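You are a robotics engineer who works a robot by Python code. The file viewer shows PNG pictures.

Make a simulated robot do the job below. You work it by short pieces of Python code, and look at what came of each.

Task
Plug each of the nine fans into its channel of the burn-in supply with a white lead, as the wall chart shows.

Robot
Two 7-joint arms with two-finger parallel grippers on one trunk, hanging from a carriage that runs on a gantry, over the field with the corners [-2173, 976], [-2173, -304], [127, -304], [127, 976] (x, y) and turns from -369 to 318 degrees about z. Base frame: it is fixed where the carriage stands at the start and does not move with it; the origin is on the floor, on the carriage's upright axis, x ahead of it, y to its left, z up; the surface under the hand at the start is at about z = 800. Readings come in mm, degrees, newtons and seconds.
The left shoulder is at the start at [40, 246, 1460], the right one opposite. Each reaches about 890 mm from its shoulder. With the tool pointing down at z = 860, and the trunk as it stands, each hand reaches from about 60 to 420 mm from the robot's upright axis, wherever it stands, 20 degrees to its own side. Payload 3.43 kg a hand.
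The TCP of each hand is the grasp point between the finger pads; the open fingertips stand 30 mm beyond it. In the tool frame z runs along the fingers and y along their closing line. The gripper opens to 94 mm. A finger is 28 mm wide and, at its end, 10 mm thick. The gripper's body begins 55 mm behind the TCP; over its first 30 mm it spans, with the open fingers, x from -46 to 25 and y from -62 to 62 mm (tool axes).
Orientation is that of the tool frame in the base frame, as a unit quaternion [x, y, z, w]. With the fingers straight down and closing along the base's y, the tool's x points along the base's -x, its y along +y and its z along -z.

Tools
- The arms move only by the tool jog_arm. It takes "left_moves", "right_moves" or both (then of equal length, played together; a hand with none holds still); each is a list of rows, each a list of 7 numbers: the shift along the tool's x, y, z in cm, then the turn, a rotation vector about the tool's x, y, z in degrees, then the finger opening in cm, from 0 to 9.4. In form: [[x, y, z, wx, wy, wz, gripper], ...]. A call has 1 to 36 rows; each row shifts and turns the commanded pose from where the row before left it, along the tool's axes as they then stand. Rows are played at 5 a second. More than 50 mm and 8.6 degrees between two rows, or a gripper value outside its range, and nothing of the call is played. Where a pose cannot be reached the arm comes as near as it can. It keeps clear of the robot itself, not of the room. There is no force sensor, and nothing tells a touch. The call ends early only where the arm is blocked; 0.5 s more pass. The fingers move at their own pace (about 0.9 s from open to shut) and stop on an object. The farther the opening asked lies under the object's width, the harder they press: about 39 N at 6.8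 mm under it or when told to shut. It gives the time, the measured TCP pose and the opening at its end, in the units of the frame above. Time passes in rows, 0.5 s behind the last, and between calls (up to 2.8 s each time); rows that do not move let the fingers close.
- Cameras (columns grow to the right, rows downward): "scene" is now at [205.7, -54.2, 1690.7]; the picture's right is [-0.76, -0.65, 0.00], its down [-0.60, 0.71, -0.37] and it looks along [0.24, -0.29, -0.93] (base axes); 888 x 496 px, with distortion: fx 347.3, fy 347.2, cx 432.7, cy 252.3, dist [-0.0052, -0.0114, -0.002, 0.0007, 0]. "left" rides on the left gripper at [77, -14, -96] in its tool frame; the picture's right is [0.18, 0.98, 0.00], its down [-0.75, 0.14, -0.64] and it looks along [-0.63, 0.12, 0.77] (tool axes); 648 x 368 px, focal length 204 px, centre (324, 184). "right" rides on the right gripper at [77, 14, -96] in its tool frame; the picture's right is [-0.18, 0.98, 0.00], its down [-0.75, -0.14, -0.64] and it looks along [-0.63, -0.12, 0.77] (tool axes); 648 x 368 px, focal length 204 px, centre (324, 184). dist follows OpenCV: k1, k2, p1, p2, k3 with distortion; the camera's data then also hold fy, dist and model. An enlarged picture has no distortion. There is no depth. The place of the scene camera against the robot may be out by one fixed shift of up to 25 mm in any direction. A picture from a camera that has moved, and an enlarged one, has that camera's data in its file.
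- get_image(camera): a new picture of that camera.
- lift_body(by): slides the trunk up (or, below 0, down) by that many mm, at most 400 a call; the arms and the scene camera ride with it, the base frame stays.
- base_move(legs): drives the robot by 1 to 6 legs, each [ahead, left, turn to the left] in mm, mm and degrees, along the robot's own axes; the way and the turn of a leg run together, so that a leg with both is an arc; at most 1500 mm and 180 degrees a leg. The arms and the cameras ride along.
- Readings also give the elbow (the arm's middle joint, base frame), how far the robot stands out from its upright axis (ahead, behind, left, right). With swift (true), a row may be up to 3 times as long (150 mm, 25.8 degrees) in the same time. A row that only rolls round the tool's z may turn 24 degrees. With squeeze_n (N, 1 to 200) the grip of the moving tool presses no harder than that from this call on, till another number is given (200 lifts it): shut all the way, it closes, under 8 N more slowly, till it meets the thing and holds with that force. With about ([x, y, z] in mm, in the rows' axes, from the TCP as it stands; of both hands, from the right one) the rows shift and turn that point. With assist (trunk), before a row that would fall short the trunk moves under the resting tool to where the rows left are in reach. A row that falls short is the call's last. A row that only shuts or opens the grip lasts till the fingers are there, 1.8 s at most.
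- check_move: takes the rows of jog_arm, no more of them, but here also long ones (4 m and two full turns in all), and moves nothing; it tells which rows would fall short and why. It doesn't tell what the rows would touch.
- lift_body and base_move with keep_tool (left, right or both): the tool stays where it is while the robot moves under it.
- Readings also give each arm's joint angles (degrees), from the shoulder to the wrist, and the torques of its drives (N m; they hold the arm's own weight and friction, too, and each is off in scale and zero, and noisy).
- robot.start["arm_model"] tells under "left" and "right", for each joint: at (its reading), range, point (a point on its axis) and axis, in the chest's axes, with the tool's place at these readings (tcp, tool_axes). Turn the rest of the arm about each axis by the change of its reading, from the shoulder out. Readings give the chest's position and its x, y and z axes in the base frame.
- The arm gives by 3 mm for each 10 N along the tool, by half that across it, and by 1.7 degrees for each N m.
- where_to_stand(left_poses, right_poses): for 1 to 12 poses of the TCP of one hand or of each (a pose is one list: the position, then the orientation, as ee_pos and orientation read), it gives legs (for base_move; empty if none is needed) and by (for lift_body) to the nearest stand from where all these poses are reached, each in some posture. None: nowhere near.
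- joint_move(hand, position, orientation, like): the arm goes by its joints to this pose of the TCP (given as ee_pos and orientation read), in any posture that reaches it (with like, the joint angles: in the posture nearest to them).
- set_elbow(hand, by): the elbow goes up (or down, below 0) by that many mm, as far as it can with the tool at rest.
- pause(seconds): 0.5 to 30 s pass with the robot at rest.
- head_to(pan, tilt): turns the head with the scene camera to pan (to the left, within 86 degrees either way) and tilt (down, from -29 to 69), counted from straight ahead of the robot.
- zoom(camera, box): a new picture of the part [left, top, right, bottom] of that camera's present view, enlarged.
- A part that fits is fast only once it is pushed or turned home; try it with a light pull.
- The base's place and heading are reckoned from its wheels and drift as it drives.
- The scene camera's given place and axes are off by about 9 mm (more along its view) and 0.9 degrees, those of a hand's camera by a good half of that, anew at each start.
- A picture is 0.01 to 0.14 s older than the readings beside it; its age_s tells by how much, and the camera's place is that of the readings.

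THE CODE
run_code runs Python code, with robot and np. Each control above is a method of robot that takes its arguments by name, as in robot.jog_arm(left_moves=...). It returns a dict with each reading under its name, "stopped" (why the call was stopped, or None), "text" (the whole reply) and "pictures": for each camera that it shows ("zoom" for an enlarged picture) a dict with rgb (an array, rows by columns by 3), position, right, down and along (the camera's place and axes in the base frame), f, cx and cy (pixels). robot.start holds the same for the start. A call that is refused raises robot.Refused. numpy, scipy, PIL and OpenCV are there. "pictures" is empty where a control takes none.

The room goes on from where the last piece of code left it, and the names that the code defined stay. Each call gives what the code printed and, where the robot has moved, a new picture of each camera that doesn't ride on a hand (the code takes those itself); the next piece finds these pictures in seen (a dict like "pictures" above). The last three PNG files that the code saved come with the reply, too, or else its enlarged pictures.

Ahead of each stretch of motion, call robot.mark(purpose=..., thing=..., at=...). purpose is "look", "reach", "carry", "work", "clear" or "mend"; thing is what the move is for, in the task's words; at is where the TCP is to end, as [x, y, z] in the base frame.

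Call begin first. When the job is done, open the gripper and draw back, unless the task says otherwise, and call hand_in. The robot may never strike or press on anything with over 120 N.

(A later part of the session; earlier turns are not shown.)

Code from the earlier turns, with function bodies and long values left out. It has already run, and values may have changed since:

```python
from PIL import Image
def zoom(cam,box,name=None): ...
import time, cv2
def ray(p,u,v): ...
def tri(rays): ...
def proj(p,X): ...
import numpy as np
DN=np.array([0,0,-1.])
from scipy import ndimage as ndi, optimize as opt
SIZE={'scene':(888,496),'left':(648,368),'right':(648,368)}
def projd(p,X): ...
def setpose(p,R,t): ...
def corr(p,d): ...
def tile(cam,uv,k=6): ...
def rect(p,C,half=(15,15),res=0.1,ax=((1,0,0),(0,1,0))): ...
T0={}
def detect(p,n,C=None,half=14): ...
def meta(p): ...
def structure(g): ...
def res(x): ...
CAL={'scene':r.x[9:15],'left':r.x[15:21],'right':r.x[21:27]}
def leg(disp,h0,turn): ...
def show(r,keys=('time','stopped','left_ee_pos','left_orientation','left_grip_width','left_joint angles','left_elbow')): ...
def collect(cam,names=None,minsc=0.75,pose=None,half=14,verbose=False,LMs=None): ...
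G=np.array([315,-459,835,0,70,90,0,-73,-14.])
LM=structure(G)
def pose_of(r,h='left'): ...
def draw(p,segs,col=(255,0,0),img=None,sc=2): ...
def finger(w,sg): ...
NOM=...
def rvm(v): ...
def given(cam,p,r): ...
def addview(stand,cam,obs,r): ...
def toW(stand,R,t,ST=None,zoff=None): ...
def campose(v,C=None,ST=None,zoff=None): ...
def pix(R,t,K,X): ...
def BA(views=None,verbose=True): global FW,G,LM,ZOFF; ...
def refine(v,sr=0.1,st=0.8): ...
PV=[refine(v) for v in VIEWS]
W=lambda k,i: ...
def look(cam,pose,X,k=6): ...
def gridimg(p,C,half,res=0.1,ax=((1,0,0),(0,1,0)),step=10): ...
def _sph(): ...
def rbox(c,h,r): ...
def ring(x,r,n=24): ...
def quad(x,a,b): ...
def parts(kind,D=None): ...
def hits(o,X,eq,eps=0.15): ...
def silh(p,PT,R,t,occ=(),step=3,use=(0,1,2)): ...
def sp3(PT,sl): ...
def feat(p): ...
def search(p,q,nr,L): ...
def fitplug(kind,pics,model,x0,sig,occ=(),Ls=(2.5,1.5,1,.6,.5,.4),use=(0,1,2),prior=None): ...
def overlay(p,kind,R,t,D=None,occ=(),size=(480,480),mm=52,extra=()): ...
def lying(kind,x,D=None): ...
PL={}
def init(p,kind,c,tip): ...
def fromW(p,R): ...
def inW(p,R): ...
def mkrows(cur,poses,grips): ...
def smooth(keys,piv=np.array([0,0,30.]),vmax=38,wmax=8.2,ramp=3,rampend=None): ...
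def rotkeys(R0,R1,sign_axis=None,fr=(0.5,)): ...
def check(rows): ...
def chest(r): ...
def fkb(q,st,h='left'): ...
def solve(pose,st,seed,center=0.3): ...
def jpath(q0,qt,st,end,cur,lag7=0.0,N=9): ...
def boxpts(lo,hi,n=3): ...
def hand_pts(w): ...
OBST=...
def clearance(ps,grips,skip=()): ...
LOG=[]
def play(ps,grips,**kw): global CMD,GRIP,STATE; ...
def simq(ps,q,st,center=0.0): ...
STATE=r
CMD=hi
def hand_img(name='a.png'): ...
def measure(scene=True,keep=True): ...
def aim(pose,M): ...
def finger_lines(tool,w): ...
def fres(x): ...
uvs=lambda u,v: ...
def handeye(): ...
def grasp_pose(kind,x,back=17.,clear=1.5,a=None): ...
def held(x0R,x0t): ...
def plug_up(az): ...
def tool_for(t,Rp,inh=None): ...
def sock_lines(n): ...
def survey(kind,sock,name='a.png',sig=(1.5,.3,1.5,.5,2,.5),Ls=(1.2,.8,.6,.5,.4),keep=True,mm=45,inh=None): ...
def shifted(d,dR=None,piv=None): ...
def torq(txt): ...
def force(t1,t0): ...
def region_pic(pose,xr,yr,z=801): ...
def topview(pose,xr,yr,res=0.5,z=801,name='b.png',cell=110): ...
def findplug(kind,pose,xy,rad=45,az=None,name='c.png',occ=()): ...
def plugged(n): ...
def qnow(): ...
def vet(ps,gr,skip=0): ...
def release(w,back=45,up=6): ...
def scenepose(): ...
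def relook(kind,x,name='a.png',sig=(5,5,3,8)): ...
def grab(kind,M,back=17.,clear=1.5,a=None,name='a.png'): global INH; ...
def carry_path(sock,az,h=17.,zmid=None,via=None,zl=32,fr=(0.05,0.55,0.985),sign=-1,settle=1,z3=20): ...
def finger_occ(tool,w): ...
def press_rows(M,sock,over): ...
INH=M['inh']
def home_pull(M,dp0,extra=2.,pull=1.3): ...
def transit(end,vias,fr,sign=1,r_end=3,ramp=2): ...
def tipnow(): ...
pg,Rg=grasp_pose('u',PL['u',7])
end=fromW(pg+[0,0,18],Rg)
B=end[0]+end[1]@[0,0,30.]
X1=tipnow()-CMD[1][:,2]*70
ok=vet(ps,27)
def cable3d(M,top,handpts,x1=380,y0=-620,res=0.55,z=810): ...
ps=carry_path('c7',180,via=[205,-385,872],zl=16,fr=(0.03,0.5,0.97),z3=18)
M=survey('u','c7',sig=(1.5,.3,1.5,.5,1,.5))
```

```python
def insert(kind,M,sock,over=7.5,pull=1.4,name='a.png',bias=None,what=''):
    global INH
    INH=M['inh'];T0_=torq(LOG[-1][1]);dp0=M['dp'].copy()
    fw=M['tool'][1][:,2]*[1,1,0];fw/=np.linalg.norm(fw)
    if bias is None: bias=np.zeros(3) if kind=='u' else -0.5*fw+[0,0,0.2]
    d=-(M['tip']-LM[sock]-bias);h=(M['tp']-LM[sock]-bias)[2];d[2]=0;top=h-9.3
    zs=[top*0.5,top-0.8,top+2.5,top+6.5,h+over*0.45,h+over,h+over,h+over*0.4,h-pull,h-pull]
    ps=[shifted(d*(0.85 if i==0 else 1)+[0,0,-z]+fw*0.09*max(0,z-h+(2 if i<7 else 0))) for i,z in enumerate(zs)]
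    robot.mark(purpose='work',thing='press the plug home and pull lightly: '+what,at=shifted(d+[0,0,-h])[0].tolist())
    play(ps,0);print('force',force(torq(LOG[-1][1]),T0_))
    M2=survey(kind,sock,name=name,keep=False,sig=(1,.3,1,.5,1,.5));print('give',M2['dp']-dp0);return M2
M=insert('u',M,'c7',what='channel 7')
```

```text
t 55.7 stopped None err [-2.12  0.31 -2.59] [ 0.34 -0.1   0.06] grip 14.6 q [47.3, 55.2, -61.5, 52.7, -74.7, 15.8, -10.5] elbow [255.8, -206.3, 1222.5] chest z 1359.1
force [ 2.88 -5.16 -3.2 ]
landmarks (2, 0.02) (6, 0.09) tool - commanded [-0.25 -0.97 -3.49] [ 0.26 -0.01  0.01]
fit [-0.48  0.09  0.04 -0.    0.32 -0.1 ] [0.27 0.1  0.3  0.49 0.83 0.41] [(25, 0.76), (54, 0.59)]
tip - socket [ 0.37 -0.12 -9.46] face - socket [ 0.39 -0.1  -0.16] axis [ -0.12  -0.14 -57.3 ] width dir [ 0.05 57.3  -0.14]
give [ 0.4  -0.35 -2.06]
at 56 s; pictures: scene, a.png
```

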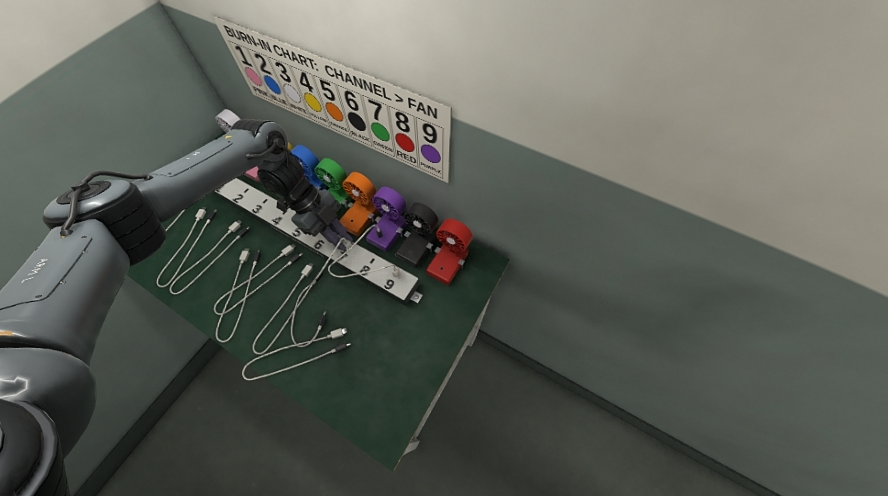

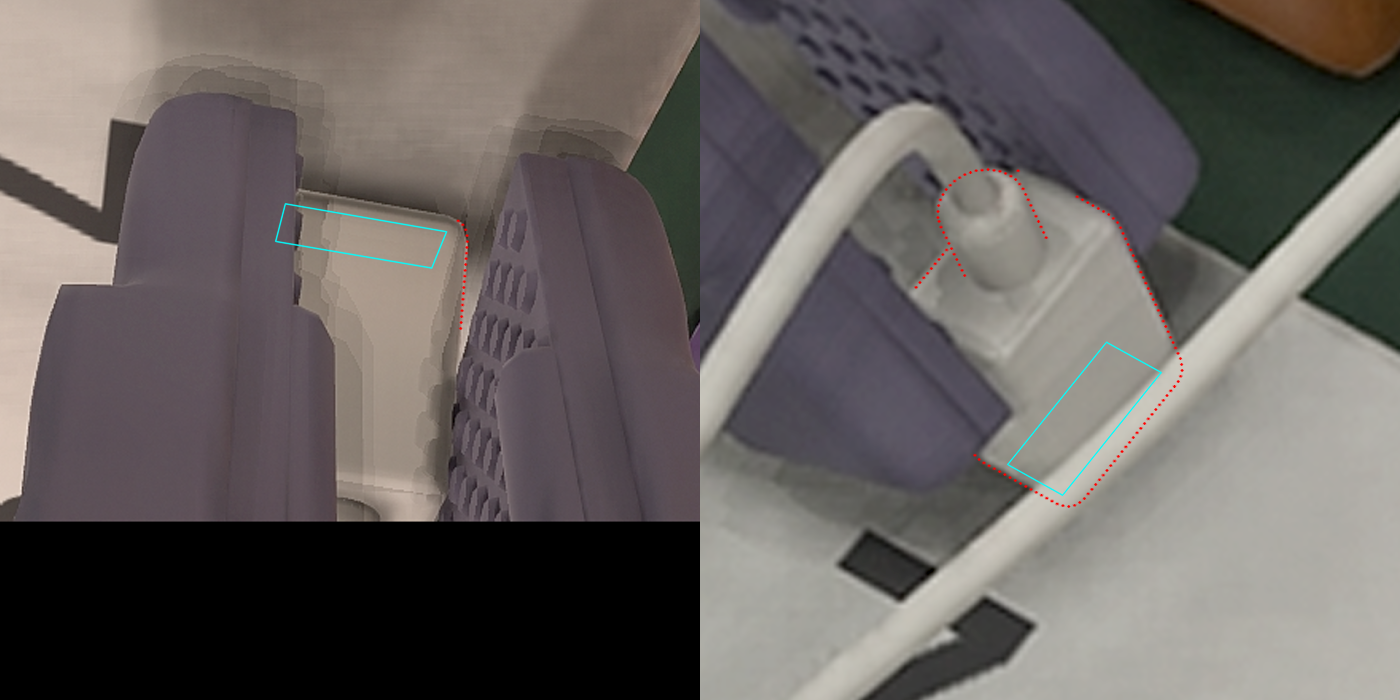

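```python
def reach(kind,x,vias,fr,w,what,sign=1,h=18,a=None,go=True):
    pg,Rg=grasp_pose(kind,x,a=a);end=fromW(pg+[0,0,h],Rg);B=end[0]+end[1]@[0,0,30.]
    vs=[v(B) if callable(v) else v for v in vias]
    ps=transit(end,vs,fr,sign);ok=vet(ps,w)
    if ok and go:
        robot.mark(purpose='reach',thing=what,at=fromW(pg,Rg)[0].tolist());play(ps,w);return relook(kind,x)
release(27,back=60);plugged('c7');sp_=scenepose()
x8=findplug('u',sp_,PL['u',8][:2]+[8,10],rad=20,az=PL['u',8][3],name=None)
M=reach('u',x8,[[165,-360,940],lambda B:B+[6,-5,32]],(0.45,0.96),27,'USB plug of the white lead for channel 8')
topview(M['scene'],(-120,380),(-620,-120),0.55,name='c.png',z=810)
```

```text
t 57.6 stopped None err [ 2.44 -0.24 -1.48] [ 0.23 -0.1   0.09] grip 26.9 q [60.1, 62.3, -77.5, 58.3, -73.9, 25.0, -6.2] elbow [280.9, -196.2, 1274.2] chest z 1360.7
found u [  73.62 -288.63  800.3  -130.06] 5.11 [(110, 0.91)]
19 rows; every row is in reach {'finger': (19.5, 'table', 18), 'body': (33.9, 'table', 18), 'cam': (107.8, 'head5', 0)}
t 61.7 stopped None err [-0.6  -1.67  2.07] [ 0.19 -0.11 -0.02] grip 26.9 q [23.0, 76.9, -109.1, 101.6, 43.1, 13.6, -128.0] elbow [316.8, -64.9, 1261.4] chest z 1360.8
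landmarks (0, 0) (15, 0.16) tool - commanded [-0.82 -1.25  1.51] [ 0.24 -0.11 -0.1 ]
hand camera [  72.9  -288.33  801.5  -130.17] [0.24 0.17 0.51 0.19] [(157, 0.92)] shift [-0.72  0.29  1.2  -0.11]
at 62 s; pictures: scene, a.png, c.png
```

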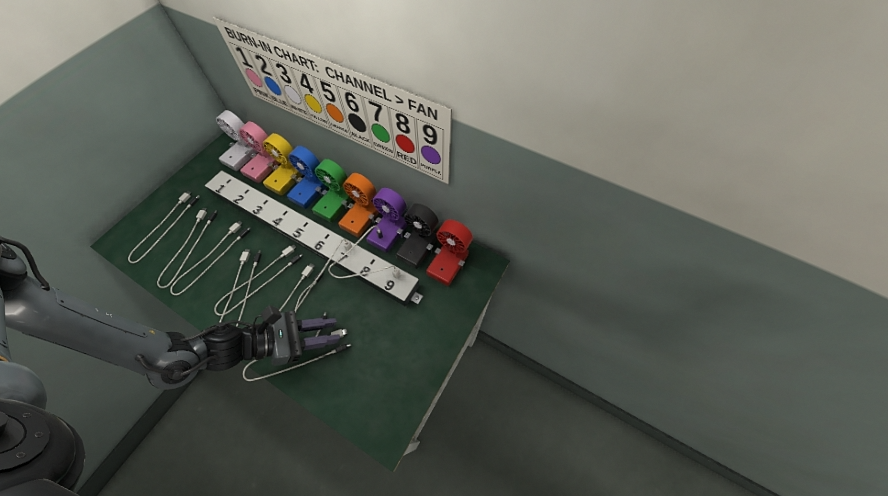

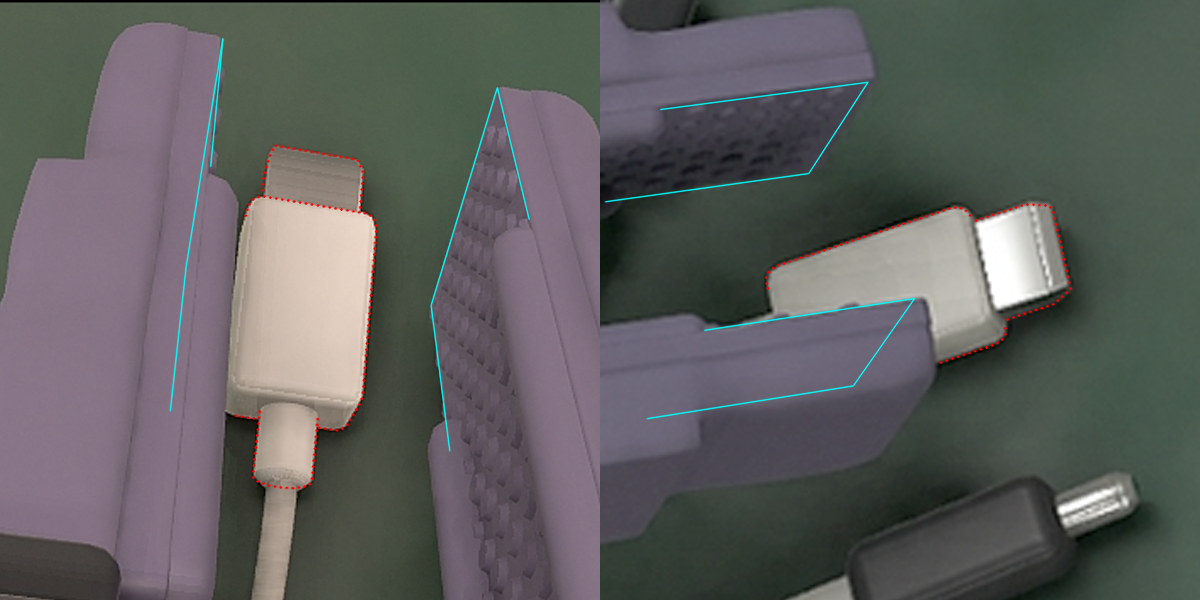

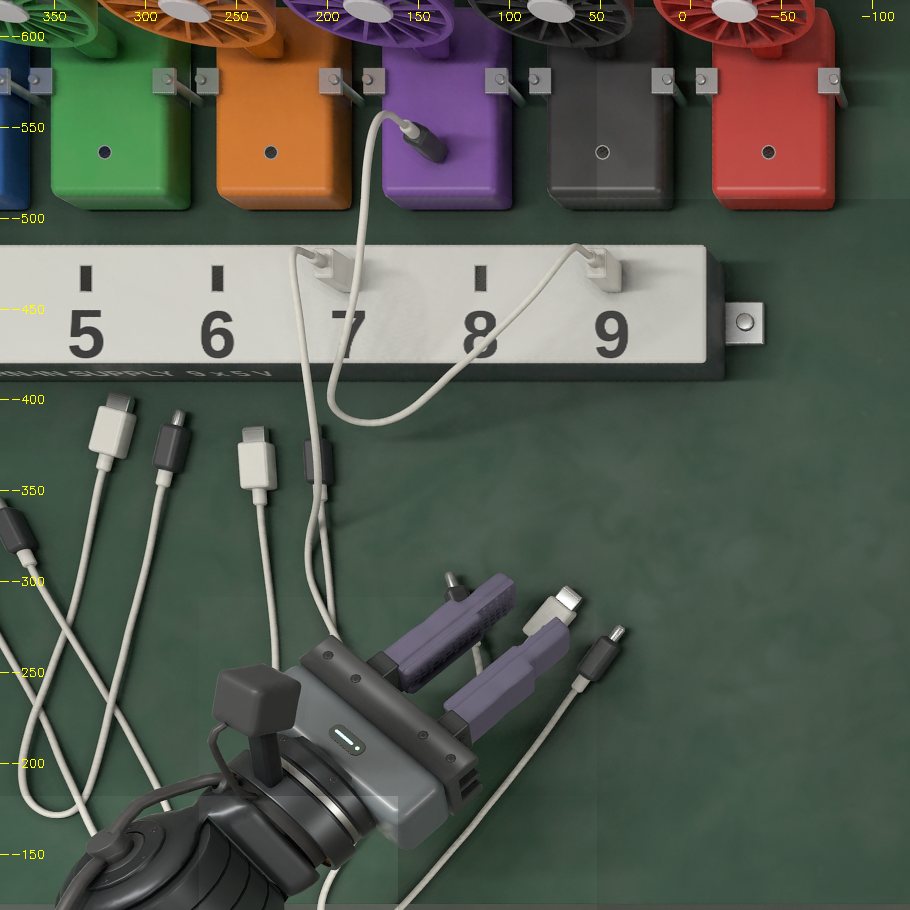

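```python
def carry2(sock,az,vias,fr,h=16.,sign=-1,settle=1,z3=22,vmax=30):
    end=fromW(*tool_for(LM[sock]+[0,0,h],plug_up(az)));piv=INH[0]
    A=CMD[0]+CMD[1]@piv;B=end[0]+end[1]@piv;vs=[np.array(v(A,B) if callable(v) else v,float) for v in vias]
    X3=B+(vs[-1]-B)*0.1;X3[2]=B[2]+z3;vs.append(X3)
    Rs=rotkeys(CMD[1],end[1],np.array([0,0,sign*1.]),tuple(fr)+(0.985,))
    keys=[CMD]+[(X-R@piv,R) for X,R in zip(vs,Rs)]+[end]
    return smooth(keys,piv=piv,vmax=vmax,wmax=8.4,ramp=2,rampend=3)+[end]*settle
def show_path(ps): print([(p+R@INH[0]).round().astype(int).tolist() for p,R in ps])
def go_carry(kind,sock,ps,what,tv=None):
    robot.mark(purpose='carry',thing=what,at=ps[-1][0].tolist())
    play(ps,0);M=survey(kind,sock,sig=(1.5,.3,1.5,.5,1,.5));hand_img('b.png');topview(M['scene'],*(tv or TV),0.55,name='c.png',z=810);return M
TV=((-120,380),(-620,-120))
grab('u',M)
ps=carry2('c8',180,[lambda A,B:A+[-2,-8,16],[72,-345,872],[90,-410,914]],(0.02,0.35,0.75),z3=35);show_path(ps)
if vet(ps,0,2): M=go_carry('u','c8',ps,'USB plug of the white lead to channel 8')
```

```text
t 63.4 stopped None err [0.15 1.33 1.38] [ 0.19 -0.05 -0.06] grip 14.7 q [21.1, 73.9, -108.9, 97.4, 45.4, 14.5, -127.0] elbow [310.9, -66.4, 1242.2] chest z 1360.8
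landmarks (0, 0) None tool - commanded [0.04 1.27 2.44] [ 0.21 -0.04 -0.03]
in hand [ 1.71 -0.21  0.14 -0.15  0.39 -0.39] [(108, 0.93)] [-0.56  0.21 44.13]
[[72, -294, 815], [72, -302, 828], [72, -310, 838], [72, -318, 847], [72, -326, 856], [72, -335, 863], [72, -344, 871], [72, -352, 878], [74, -361, 886], [76, -370, 893], [79, -379, 901], [82, -388, 907], [86, -397, 911], [89, -406, 914], [92, -416, 913], [96, -428, 910], [100, -439, 904], [103, -449, 896], [106, -455, 882], [106, -458, 863], [107, -458, 854], [107, -458, 854]]
22 rows; every row is in reach {'finger': (21.2, 'supply', 18), 'body': (44.6, 'plug_c7', 19), 'cam': (60.2, 'plug_c7', 19)}
t 68.3 stopped None err [ 1.34 -0.27 -2.23] [ 0.17 -0.28 -0.  ] grip 14.4 q [55.6, 59.8, -80.1, 72.7, -60.9, 19.3, 10.2] elbow [270.4, -201.8, 1252.4] chest z 1360.2
landmarks (0, 0) (7, 0.13) tool - commanded [ 1.15 -0.36 -1.6 ] [ 0.13 -0.16  0.07]
fit [-1.41  0.2   0.21 -0.09 -0.22 -0.09] [0.13 0.09 0.16 0.47 0.89 0.43] [(99, 0.44), (64, 0.41)]
tip - socket [ 1.53 -0.1   6.45] face - socket [ 1.47 -0.1  15.75] axis [  0.38   0.04 -57.3 ] width dir [-0.16 57.3   0.04]
at 68 s; pictures: scene, a.png, b.png, c.png
```

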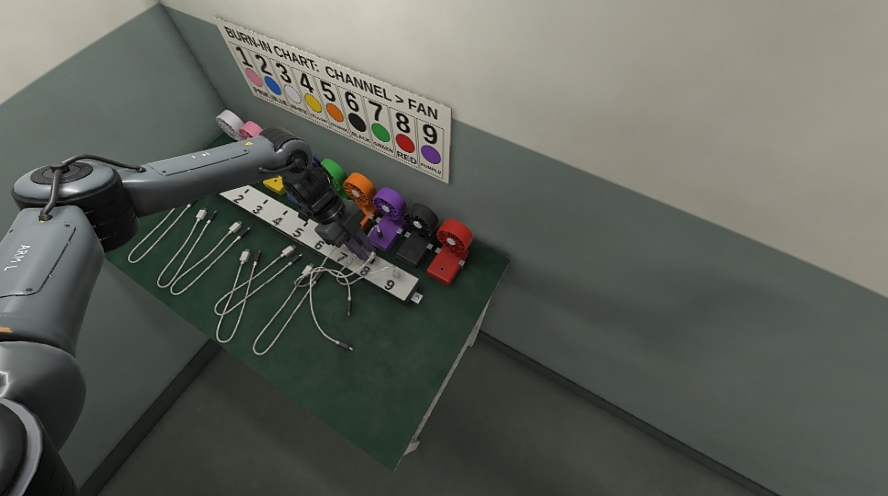

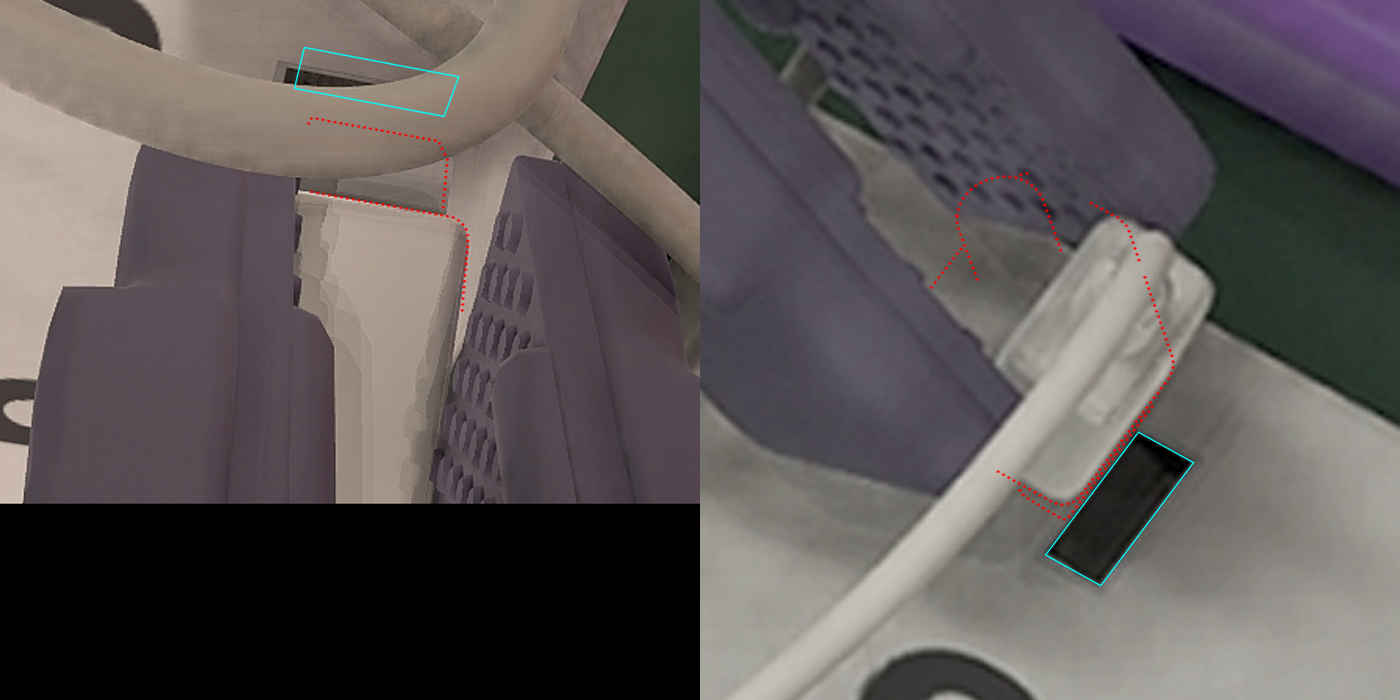

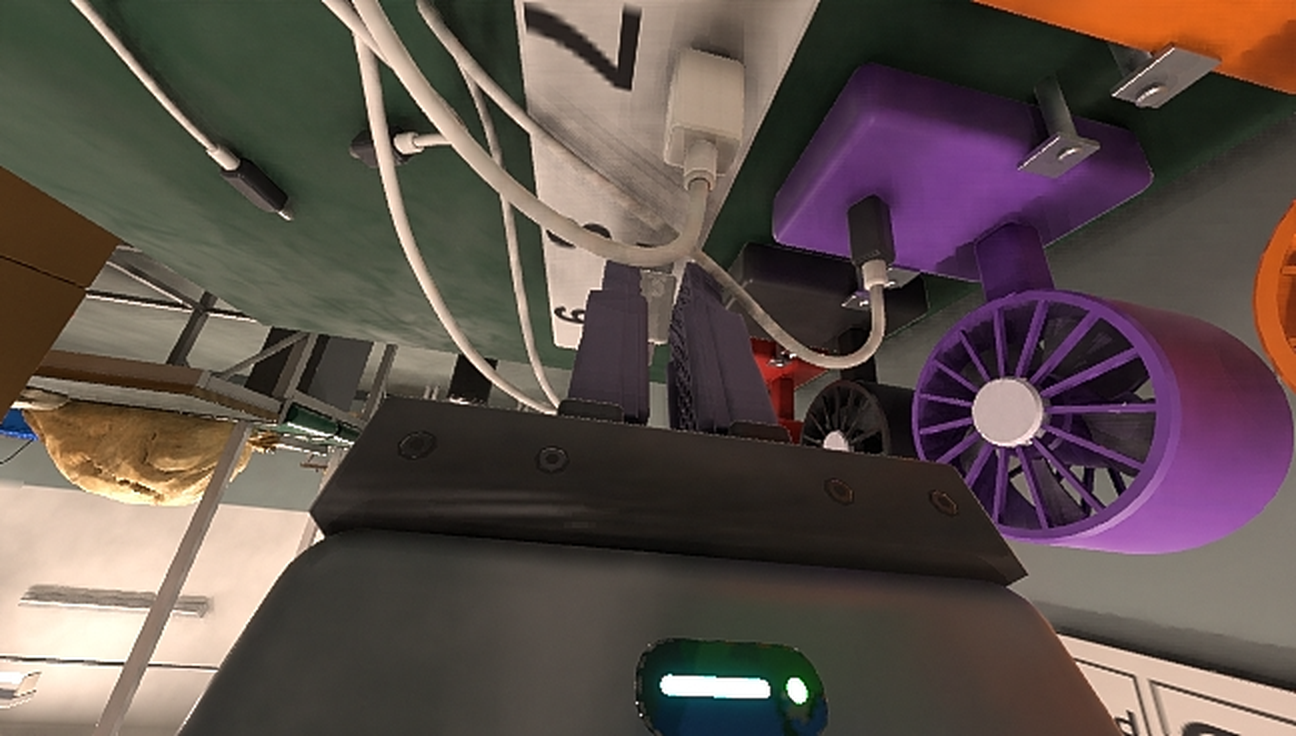

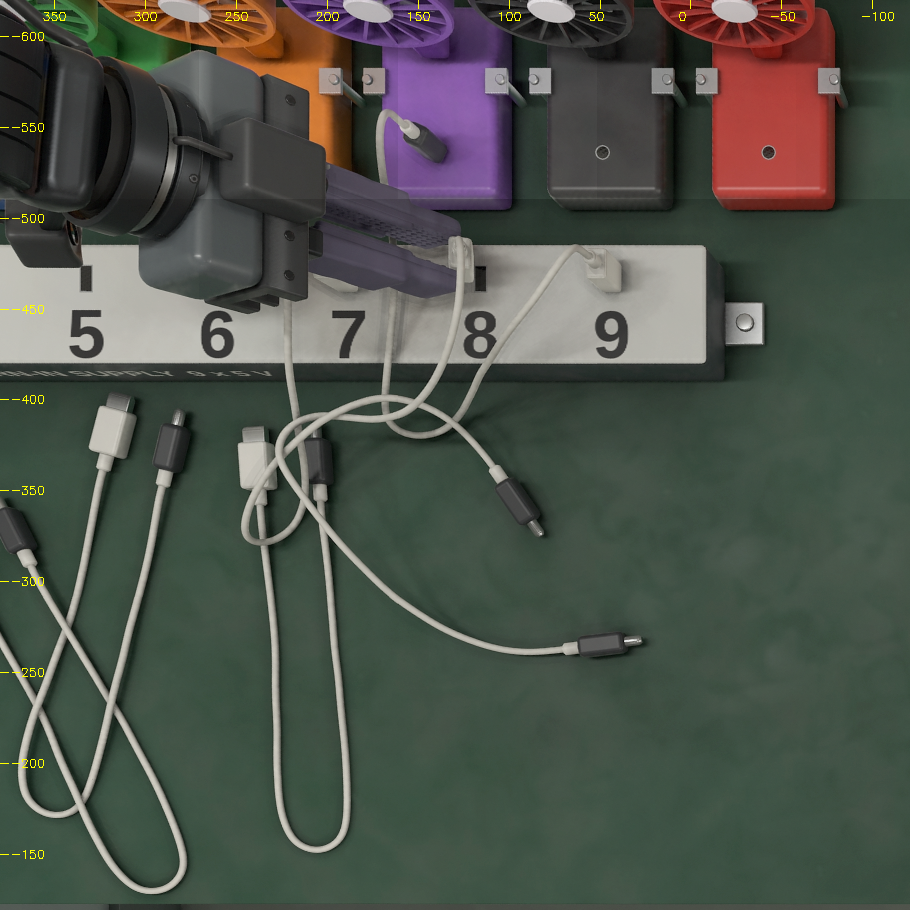

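```python
def refit(kind,M,sock,pitches,name='a.png',pivot=-17):
    p,R=M['tool'];t0=p+R@INH[0];R0=R@INH[1];occ=finger_occ(M['tool'],STATE['left_grip_width']+.8);res_=[]
    def md(e):
        R1=R0@rvm(e[3:6]);return R1,t0+R0@(np.array([pivot,0,0])+e[:3])-R1@[pivot,0,0],None
    for a in pitches:
        e,sd,info=fitplug(kind,M['pl'],md,[0,0,0,0,a,0],[3,.5,3,1,8,1],occ=occ,Ls=(2.5,1.5,1,.7,.5,.4));res_.append((sum(i[1] for i in info),e,sd,info));print(a,e,info)
    _,e,sd,info=max(res_,key=lambda t:t[0]);Rp,tp,_=md(e);tip=tp+Rp[:,0]*9.3
    print('best',e,sd,'tip',tip-LM[sock],'axis',Rp[:,0]*57.3)
    Image.fromarray(np.hstack([overlay(q,kind,Rp,tp,occ=occ,size=(700,700),mm=65,extra=sock_lines(sock)+finger_lines(M['tool'],15.2)) for q in M['pl']])).save(name)
    M.update(Rp=Rp,tp=tp,tip=tip,inh=(R.T@(tp-p),R.T@Rp));print(M['inh'])
M['pl'][0]=look('left',M['left'],M['tp']+[0,0,10],4)
refit('u',M,'c8',[-30,-20,-10,10,20,30])
p=region_pic(M['scene'],(40,260),(-480,-290),830);Image.fromarray(p['rgb']).resize((1554,871),Image.LANCZOS).save('b.png')
zoom('left',[130,0,330,113],'c.png');print('force',force(torq(LOG[-1][1]),torq(LOG[-1][1])*0))
```

```text
-30 [ -0.81   0.12  -2.1   -0.06 -25.97   0.14] [(88, 0.45), (54, 0.2)]
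-20 [ -1.78   0.29  -0.68  -0.03 -24.13   0.01] [(84, 0.36), (53, 0.32)]
-10 [  0.39   0.18  -3.97  -0.16 -18.32   0.13] [(90, 0.56), (63, 0.32)]
10 [ 0.84 -0.29 -1.41 -0.12  7.95 -0.16] [(82, 0.39), (72, 0.15)]
20 [ 2.16 -0.28  0.83 -0.08 27.78 -0.24] [(72, 0.31), (67, 0.13)]
30 [ 1.87 -0.25  0.59 -0.11 26.83 -0.18] [(73, 0.29), (67, 0.15)]
best [  0.39   0.18  -3.97  -0.16 -18.32   0.13] [0.12 0.09 0.17 0.91 0.73 0.46] tip [ 5.58 -0.03  6.  ] axis [ 18.17   0.3  -54.34]
(array([ 0.4 , -0.02, 43.04]), array([[ 0.74, -0.  ,  0.67],
       [ 0.  , -1.  , -0.01],
       [ 0.67,  0.01, -0.74]]))
force [ 8.88  2.14 43.12]
at 68 s; pictures: a.png, b.png, c.png
```

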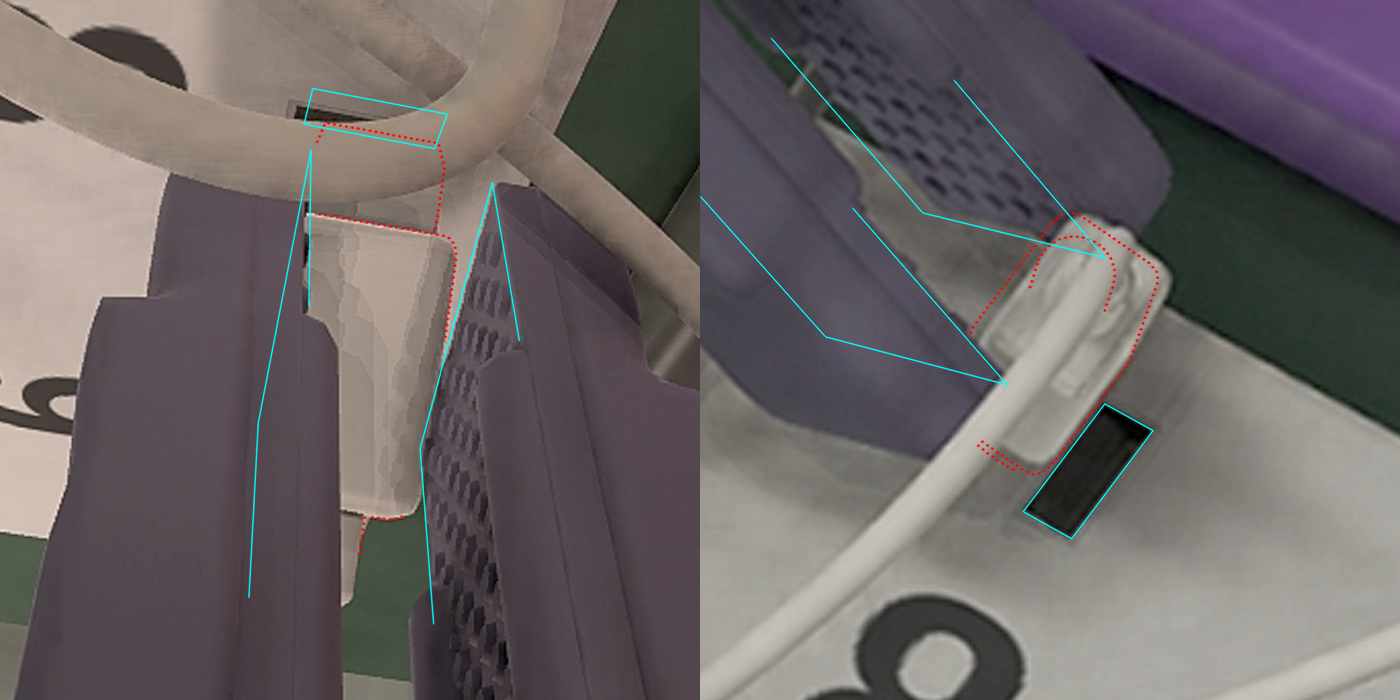

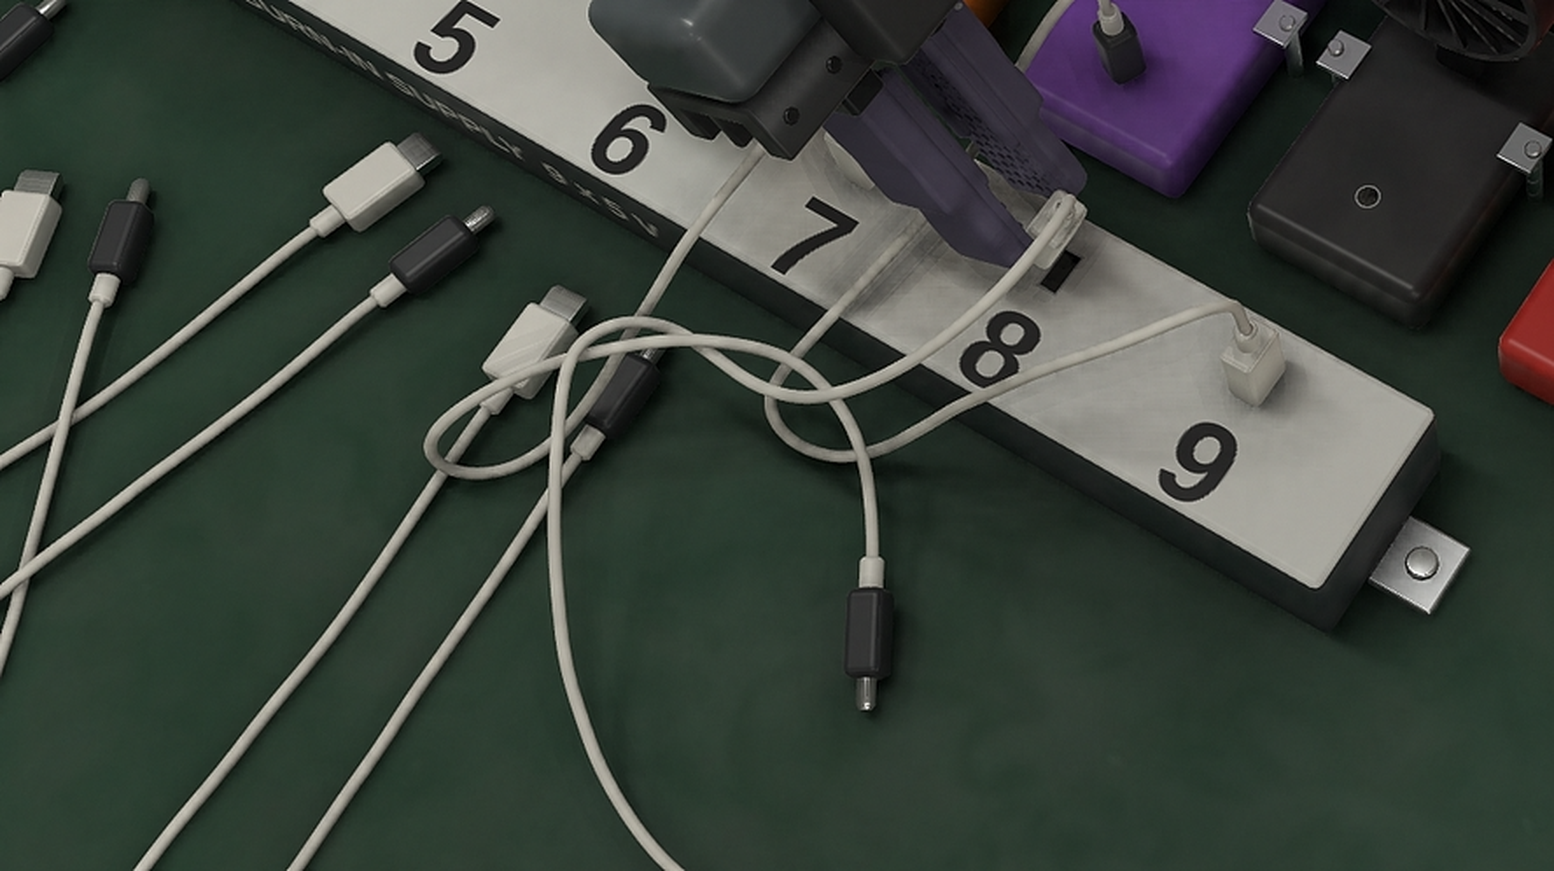

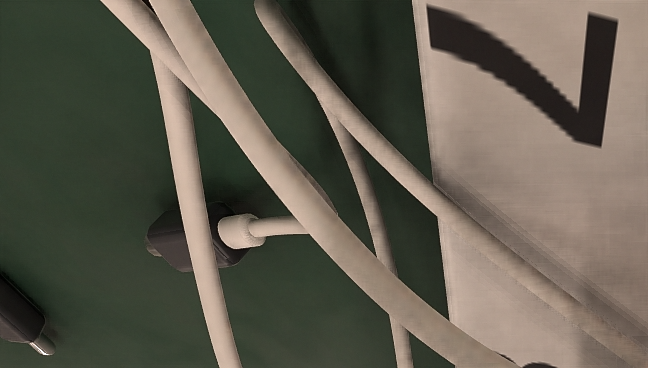

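```python
TPL={};DL={}
for i in range(1,10):
    p=setpose(T0['scene','c%d'%i],*PV[0]);C=LM['c%d'%i]+[0,28,0]
    im,a,b=rect(p,C,(20,20),0.1);g=im.astype(np.float32).mean(2);m=np.zeros(g.shape,np.uint8);m[75:295,60:-60]=1
    cs=cv2.goodFeaturesToTrack(cv2.GaussianBlur(g,(0,0),5),4,0.15,60,mask=m,blockSize=41)
    for j,c_ in enumerate(cs[:,0].astype(int)):
        n='d%d_%d'%(i,j);DL[n]=C+[a[c_[0]],b[c_[1]],0];TPL[n]=g[c_[1]-45:c_[1]+46,c_[0]-45:c_[0]+46].copy()
_structure=structure
def structure(g):
    L=_structure(g);L.update(DL);return L
LM=structure(G);print(len(DL))
def detect_d(p,n,half=4.5):
    im,a,b=rect(p,LM[n],(4.5+half,4.5+half),0.1)
    if (im.sum(2)==0).mean()>0.25: return None
    g=cv2.GaussianBlur(im.astype(np.float32).mean(2),(0,0),2.5);m=cv2.matchTemplate(g,cv2.GaussianBlur(TPL[n],(0,0),1),cv2.TM_CCOEFF_NORMED);j,i=np.unravel_index(m.argmax(),m.shape)
    if not(0<i<m.shape[1]-1 and 0<j<m.shape[0]-1) or m.max()<0.955 or (im[j:j+91,i:i+91].sum(2)==0).any(): return None
    sub=lambda l,c,r:(l-r)/(2*(l-2*c+r));X=LM[n]+[a[i+45]+0.1*sub(*m[j,i-1:i+2]),b[j+45]+0.1*sub(*m[j-1:j+2,i]),0]
    return proj(p,X),X-LM[n],m.max()
_collect=collect
def collect(cam,names=None,minsc=0.75,pose=None,half=14,verbose=False):
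    out=_collect(cam,[n for n in LM if n[0] in'cf' and 'plug_'+n not in OBST],minsc,pose,half,verbose)
    if len(out)>=9: return out
    full=robot.get_image(camera=cam)['pictures'][cam];cf=(lambda p:corr(p,CAL[cam])) if pose is None else (lambda p:setpose(p,*pose));fc=cf(full)
    for i in range(1,10):
        p=None
        for n in[n for n in DL if n.startswith('d%d_'%i)]:
            uv=projd(fc,LM[n])
            if uv is None or not(3<uv[0]<SIZE[cam][0]-3 and 3<uv[1]<SIZE[cam][1]-3):continue
            if p is None or cam!='scene': p=tile(cam,uv,6 if cam=='scene' else 4)
            d=detect_d(cf(p),n)
            if d is not None:
                out.append((n,meta(p),d[0]))
                if verbose: print(cam,n,d[1],round(d[2],3))
    return out
def refine(v,sr=0.1,st=1.0):
    R0,t0=campose(v)
    if not len(v['names']): return R0,t0
    X=np.array([LM[n] for n in v['names']]);dist=np.linalg.norm(X-t0,axis=1);sg=np.array([np.hypot(0.25,(0.12 if n[0]=='d' else 0.04)*f/d_) for n,f,d_ in zip(v['names'],v['K'][:,0],dist)])
    f=lambda e:np.r_[((pix(R0@rvm(e[:3]),t0+e[3:],v['K'],X)-v['uv'])/sg[:,None]).ravel(),e[:3]/sr,e[3:]/st]
    r=opt.least_squares(f,np.zeros(6),loss='cauchy',f_scale=2.5,x_scale=[.1]*3+[1]*3,x0=None) if False else opt.least_squares(f,opt.least_squares(f,np.zeros(6),loss='soft_l1').x,loss='cauchy',f_scale=2.5)
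    v['e']=r.x;v['rms']=float(r.fun[:-6].std())
    return R0@rvm(r.x[:3]),t0+r.x[3:]
o=collect('left',pose=M['left'],half=10,verbose=True)
M=measure(keep=False);t0=LM['c8']+[0,0,22];M['pl']=[look('left',M['left'],t0,4),look('scene',M['scene'],t0)]
INH=(np.array([-0.6,0,43.7]),INH[1]);refit('u',M,'c8',[-26,-23,-20,-17,-14],pivot=-8)
```

```text
31
left c8 0.45 [ 5.58 12.62] [0.75 4.82 0.  ] False
left f8 0.44 [5.72 0.42] [-6.17  8.15  0.  ] False
left f9 0.42 [6.26 0.34] [ 2.14 -2.54  0.  ] False
left d7_1 [-1.98  1.09  0.  ] 0.994
left d7_2 [-1.94  1.14  0.  ] 0.994
left d9_0 [-3.35  1.3   0.  ] 0.995
landmarks (3, 0.09) (32, 0.52) tool - commanded [ 2.46 -1.43 -2.53] [ 0.12 -0.19  0.09]
-26 [  0.62   0.    -1.3   -0.55 -25.55   0.37] [(92, 0.48), (60, 0.53)]
-23 [  0.9   -0.14  -2.01  -0.33 -21.33   0.28] [(91, 0.52), (64, 0.7)]
-20 [  0.9   -0.14  -2.02  -0.33 -21.28   0.28] [(91, 0.52), (64, 0.67)]
-17 [  0.69  -0.11  -1.88  -0.21 -18.29   0.08] [(89, 0.53), (64, 0.44)]
-14 [  0.68  -0.11  -1.87  -0.2  -18.23   0.08] [(89, 0.53), (64, 0.44)]
best [  0.9   -0.14  -2.01  -0.33 -21.33   0.28] [0.11 0.08 0.15 0.85 0.7  0.47] tip [ 7.07 -1.18  4.79] axis [ 21.01   0.48 -53.31]
(array([ 0.35,  0.09, 43.56]), array([[ 0.78, -0.01,  0.63],
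       [-0.  , -1.  , -0.01],
       [ 0.63,  0.01, -0.78]]))
at 68 s; pictures: a.png
```

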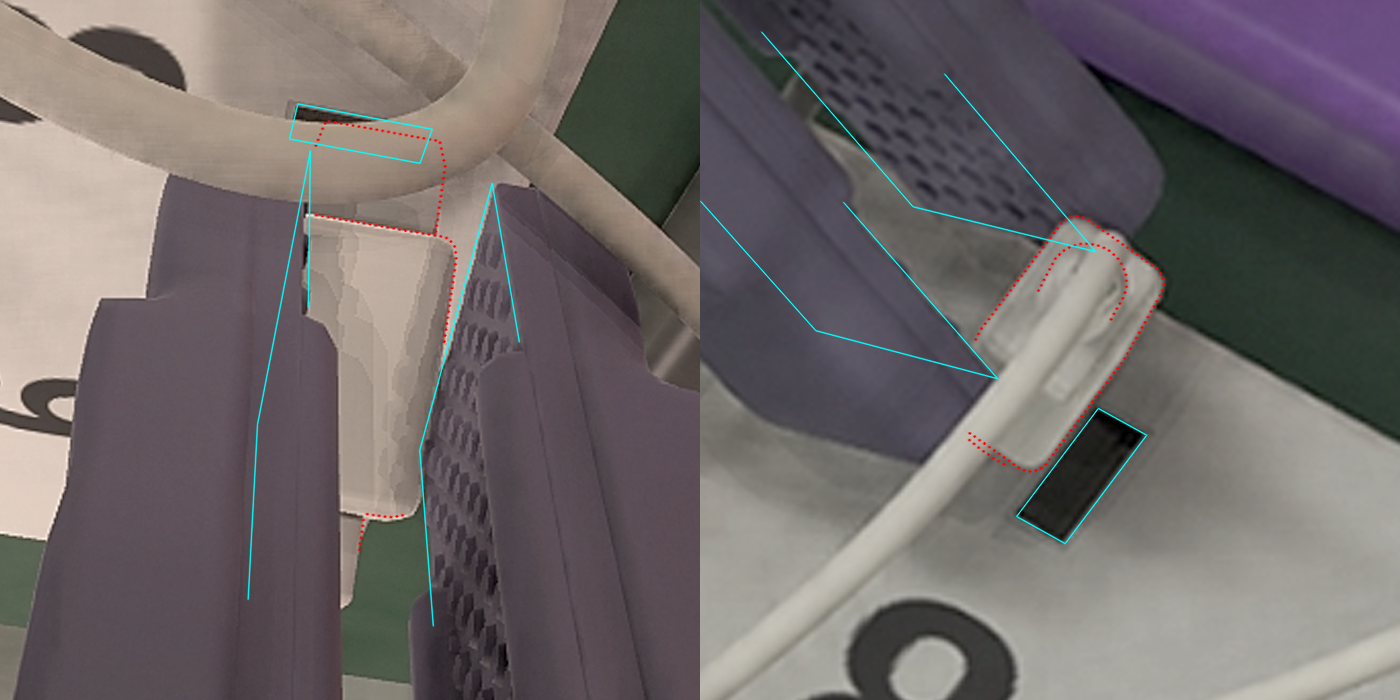

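```python
INH=M['inh'];piv=INH[0]+INH[1][:,0]*9.3
ang=18.8;v=np.cross(M['Rp'][:,0],DN);v=v/np.linalg.norm(v);print(v)
d=LM['c8']+[0,0,4.5]-M['tip']
ps=[shifted(d*f+[0,0,2*np.sin(np.pi*f)],rvm(v*ang*f),piv) for f in(0.15,0.45,0.78,1,1)]
OBST['plug_c7']=([169.5,-467,835],[180.5,-451,861]);OBST['rel_c7']=([171.5,-462.5,835],[178.5,-455.5,869.5])
vet(ps,15);print(clearance([(ps[-1][0]-[0,0,13.8+2.5],ps[-1][1])],[15]))
pw=inW(ps[-1][0]-[0,0,13.8+2.5],ps[-1][1]);Rc,tc=handeye();print('camera at full depth',pw[0]+pw[1]@tc,pw[1]@Rc[:,2])
# size of the camera housing, from the scene camera
def cambox(tool,hw=21,dep=25):
    Rc,tc=NOM['left'];p,R=tool;c=np.array([[x,y,z] for z in(0,-dep) for x,y in((hw,hw),(-hw,hw),(-hw,-hw),(hw,-hw),(hw,hw))],float);X=(c@Rc.T+tc)@R.T+p
    return [X[:5],X[5:]]+[X[[i,i+5]] for i in range(4)]
pz=look('scene',M['scene'],M['left'][1],4);Image.fromarray(draw(pz,cambox(M['tool']),sc=1.5)).save('a.png')
```

```text
[-0.02  1.    0.  ]
5 rows; every row is in reach {'finger': (15.5, 'supply', 3), 'body': (31.9, 'rel_c7', 3), 'cam': (22.3, 'supply', 3)}
{'finger': (-0.8, 'supply', 0), 'body': (18.5, 'rel_c7', 0), 'cam': (6.0, 'supply', 0)}
camera at full depth [ 255.18 -440.54  875.54] [-0.99 -0.12 -0.03]
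at 68 s; pictures: scene, a.png
```

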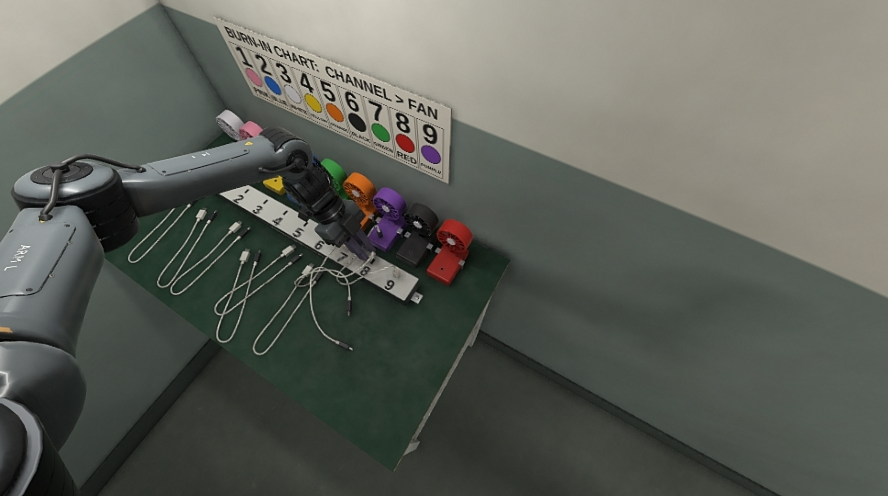

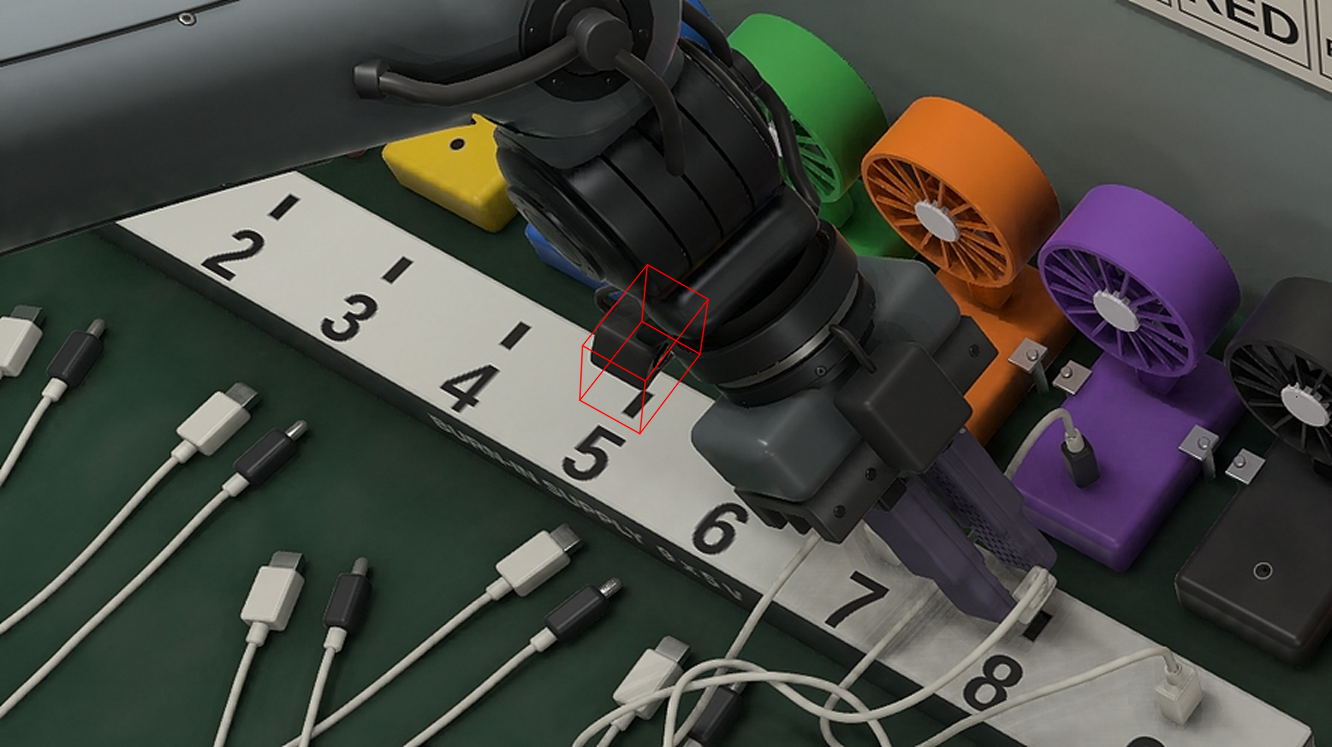

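```python
robot.mark(purpose='mend',thing='stand the tilted USB plug upright over channel 8',at=ps[-1][0].tolist())
play(ps,0)
M=survey('u','c8',sig=(.5,.3,.5,.5,1.,.5),keep=False,Ls=(2,1.2,.8,.6,.5));hand_img('b.png')
```

```text
t 70.2 stopped None err [-0.28 -0.17 -0.21] [-0.05  0.01  0.13] grip 14.4 q [53.8, 54.4, -82.7, 53.9, -62.1, 45.0, -3.4] elbow [249.5, -216.5, 1232.1] chest z 1360.2
landmarks (0, 0) (26, 0.49) tool - commanded [-0.15  0.08  0.52] [-0.04  0.05  0.11]
fit [-0.26  0.01  0.7   0.    0.19  0.11] [0.07 0.07 0.23 0.49 0.61 0.34] [(113, 0.54), (69, 0.71)]
tip - socket [-2.14  1.38  7.93] face - socket [-2.52  1.39 17.22] axis [  2.29  -0.01 -57.25] width dir [-0.46 57.3  -0.03]
at 70 s; pictures: scene, a.png, b.png
```

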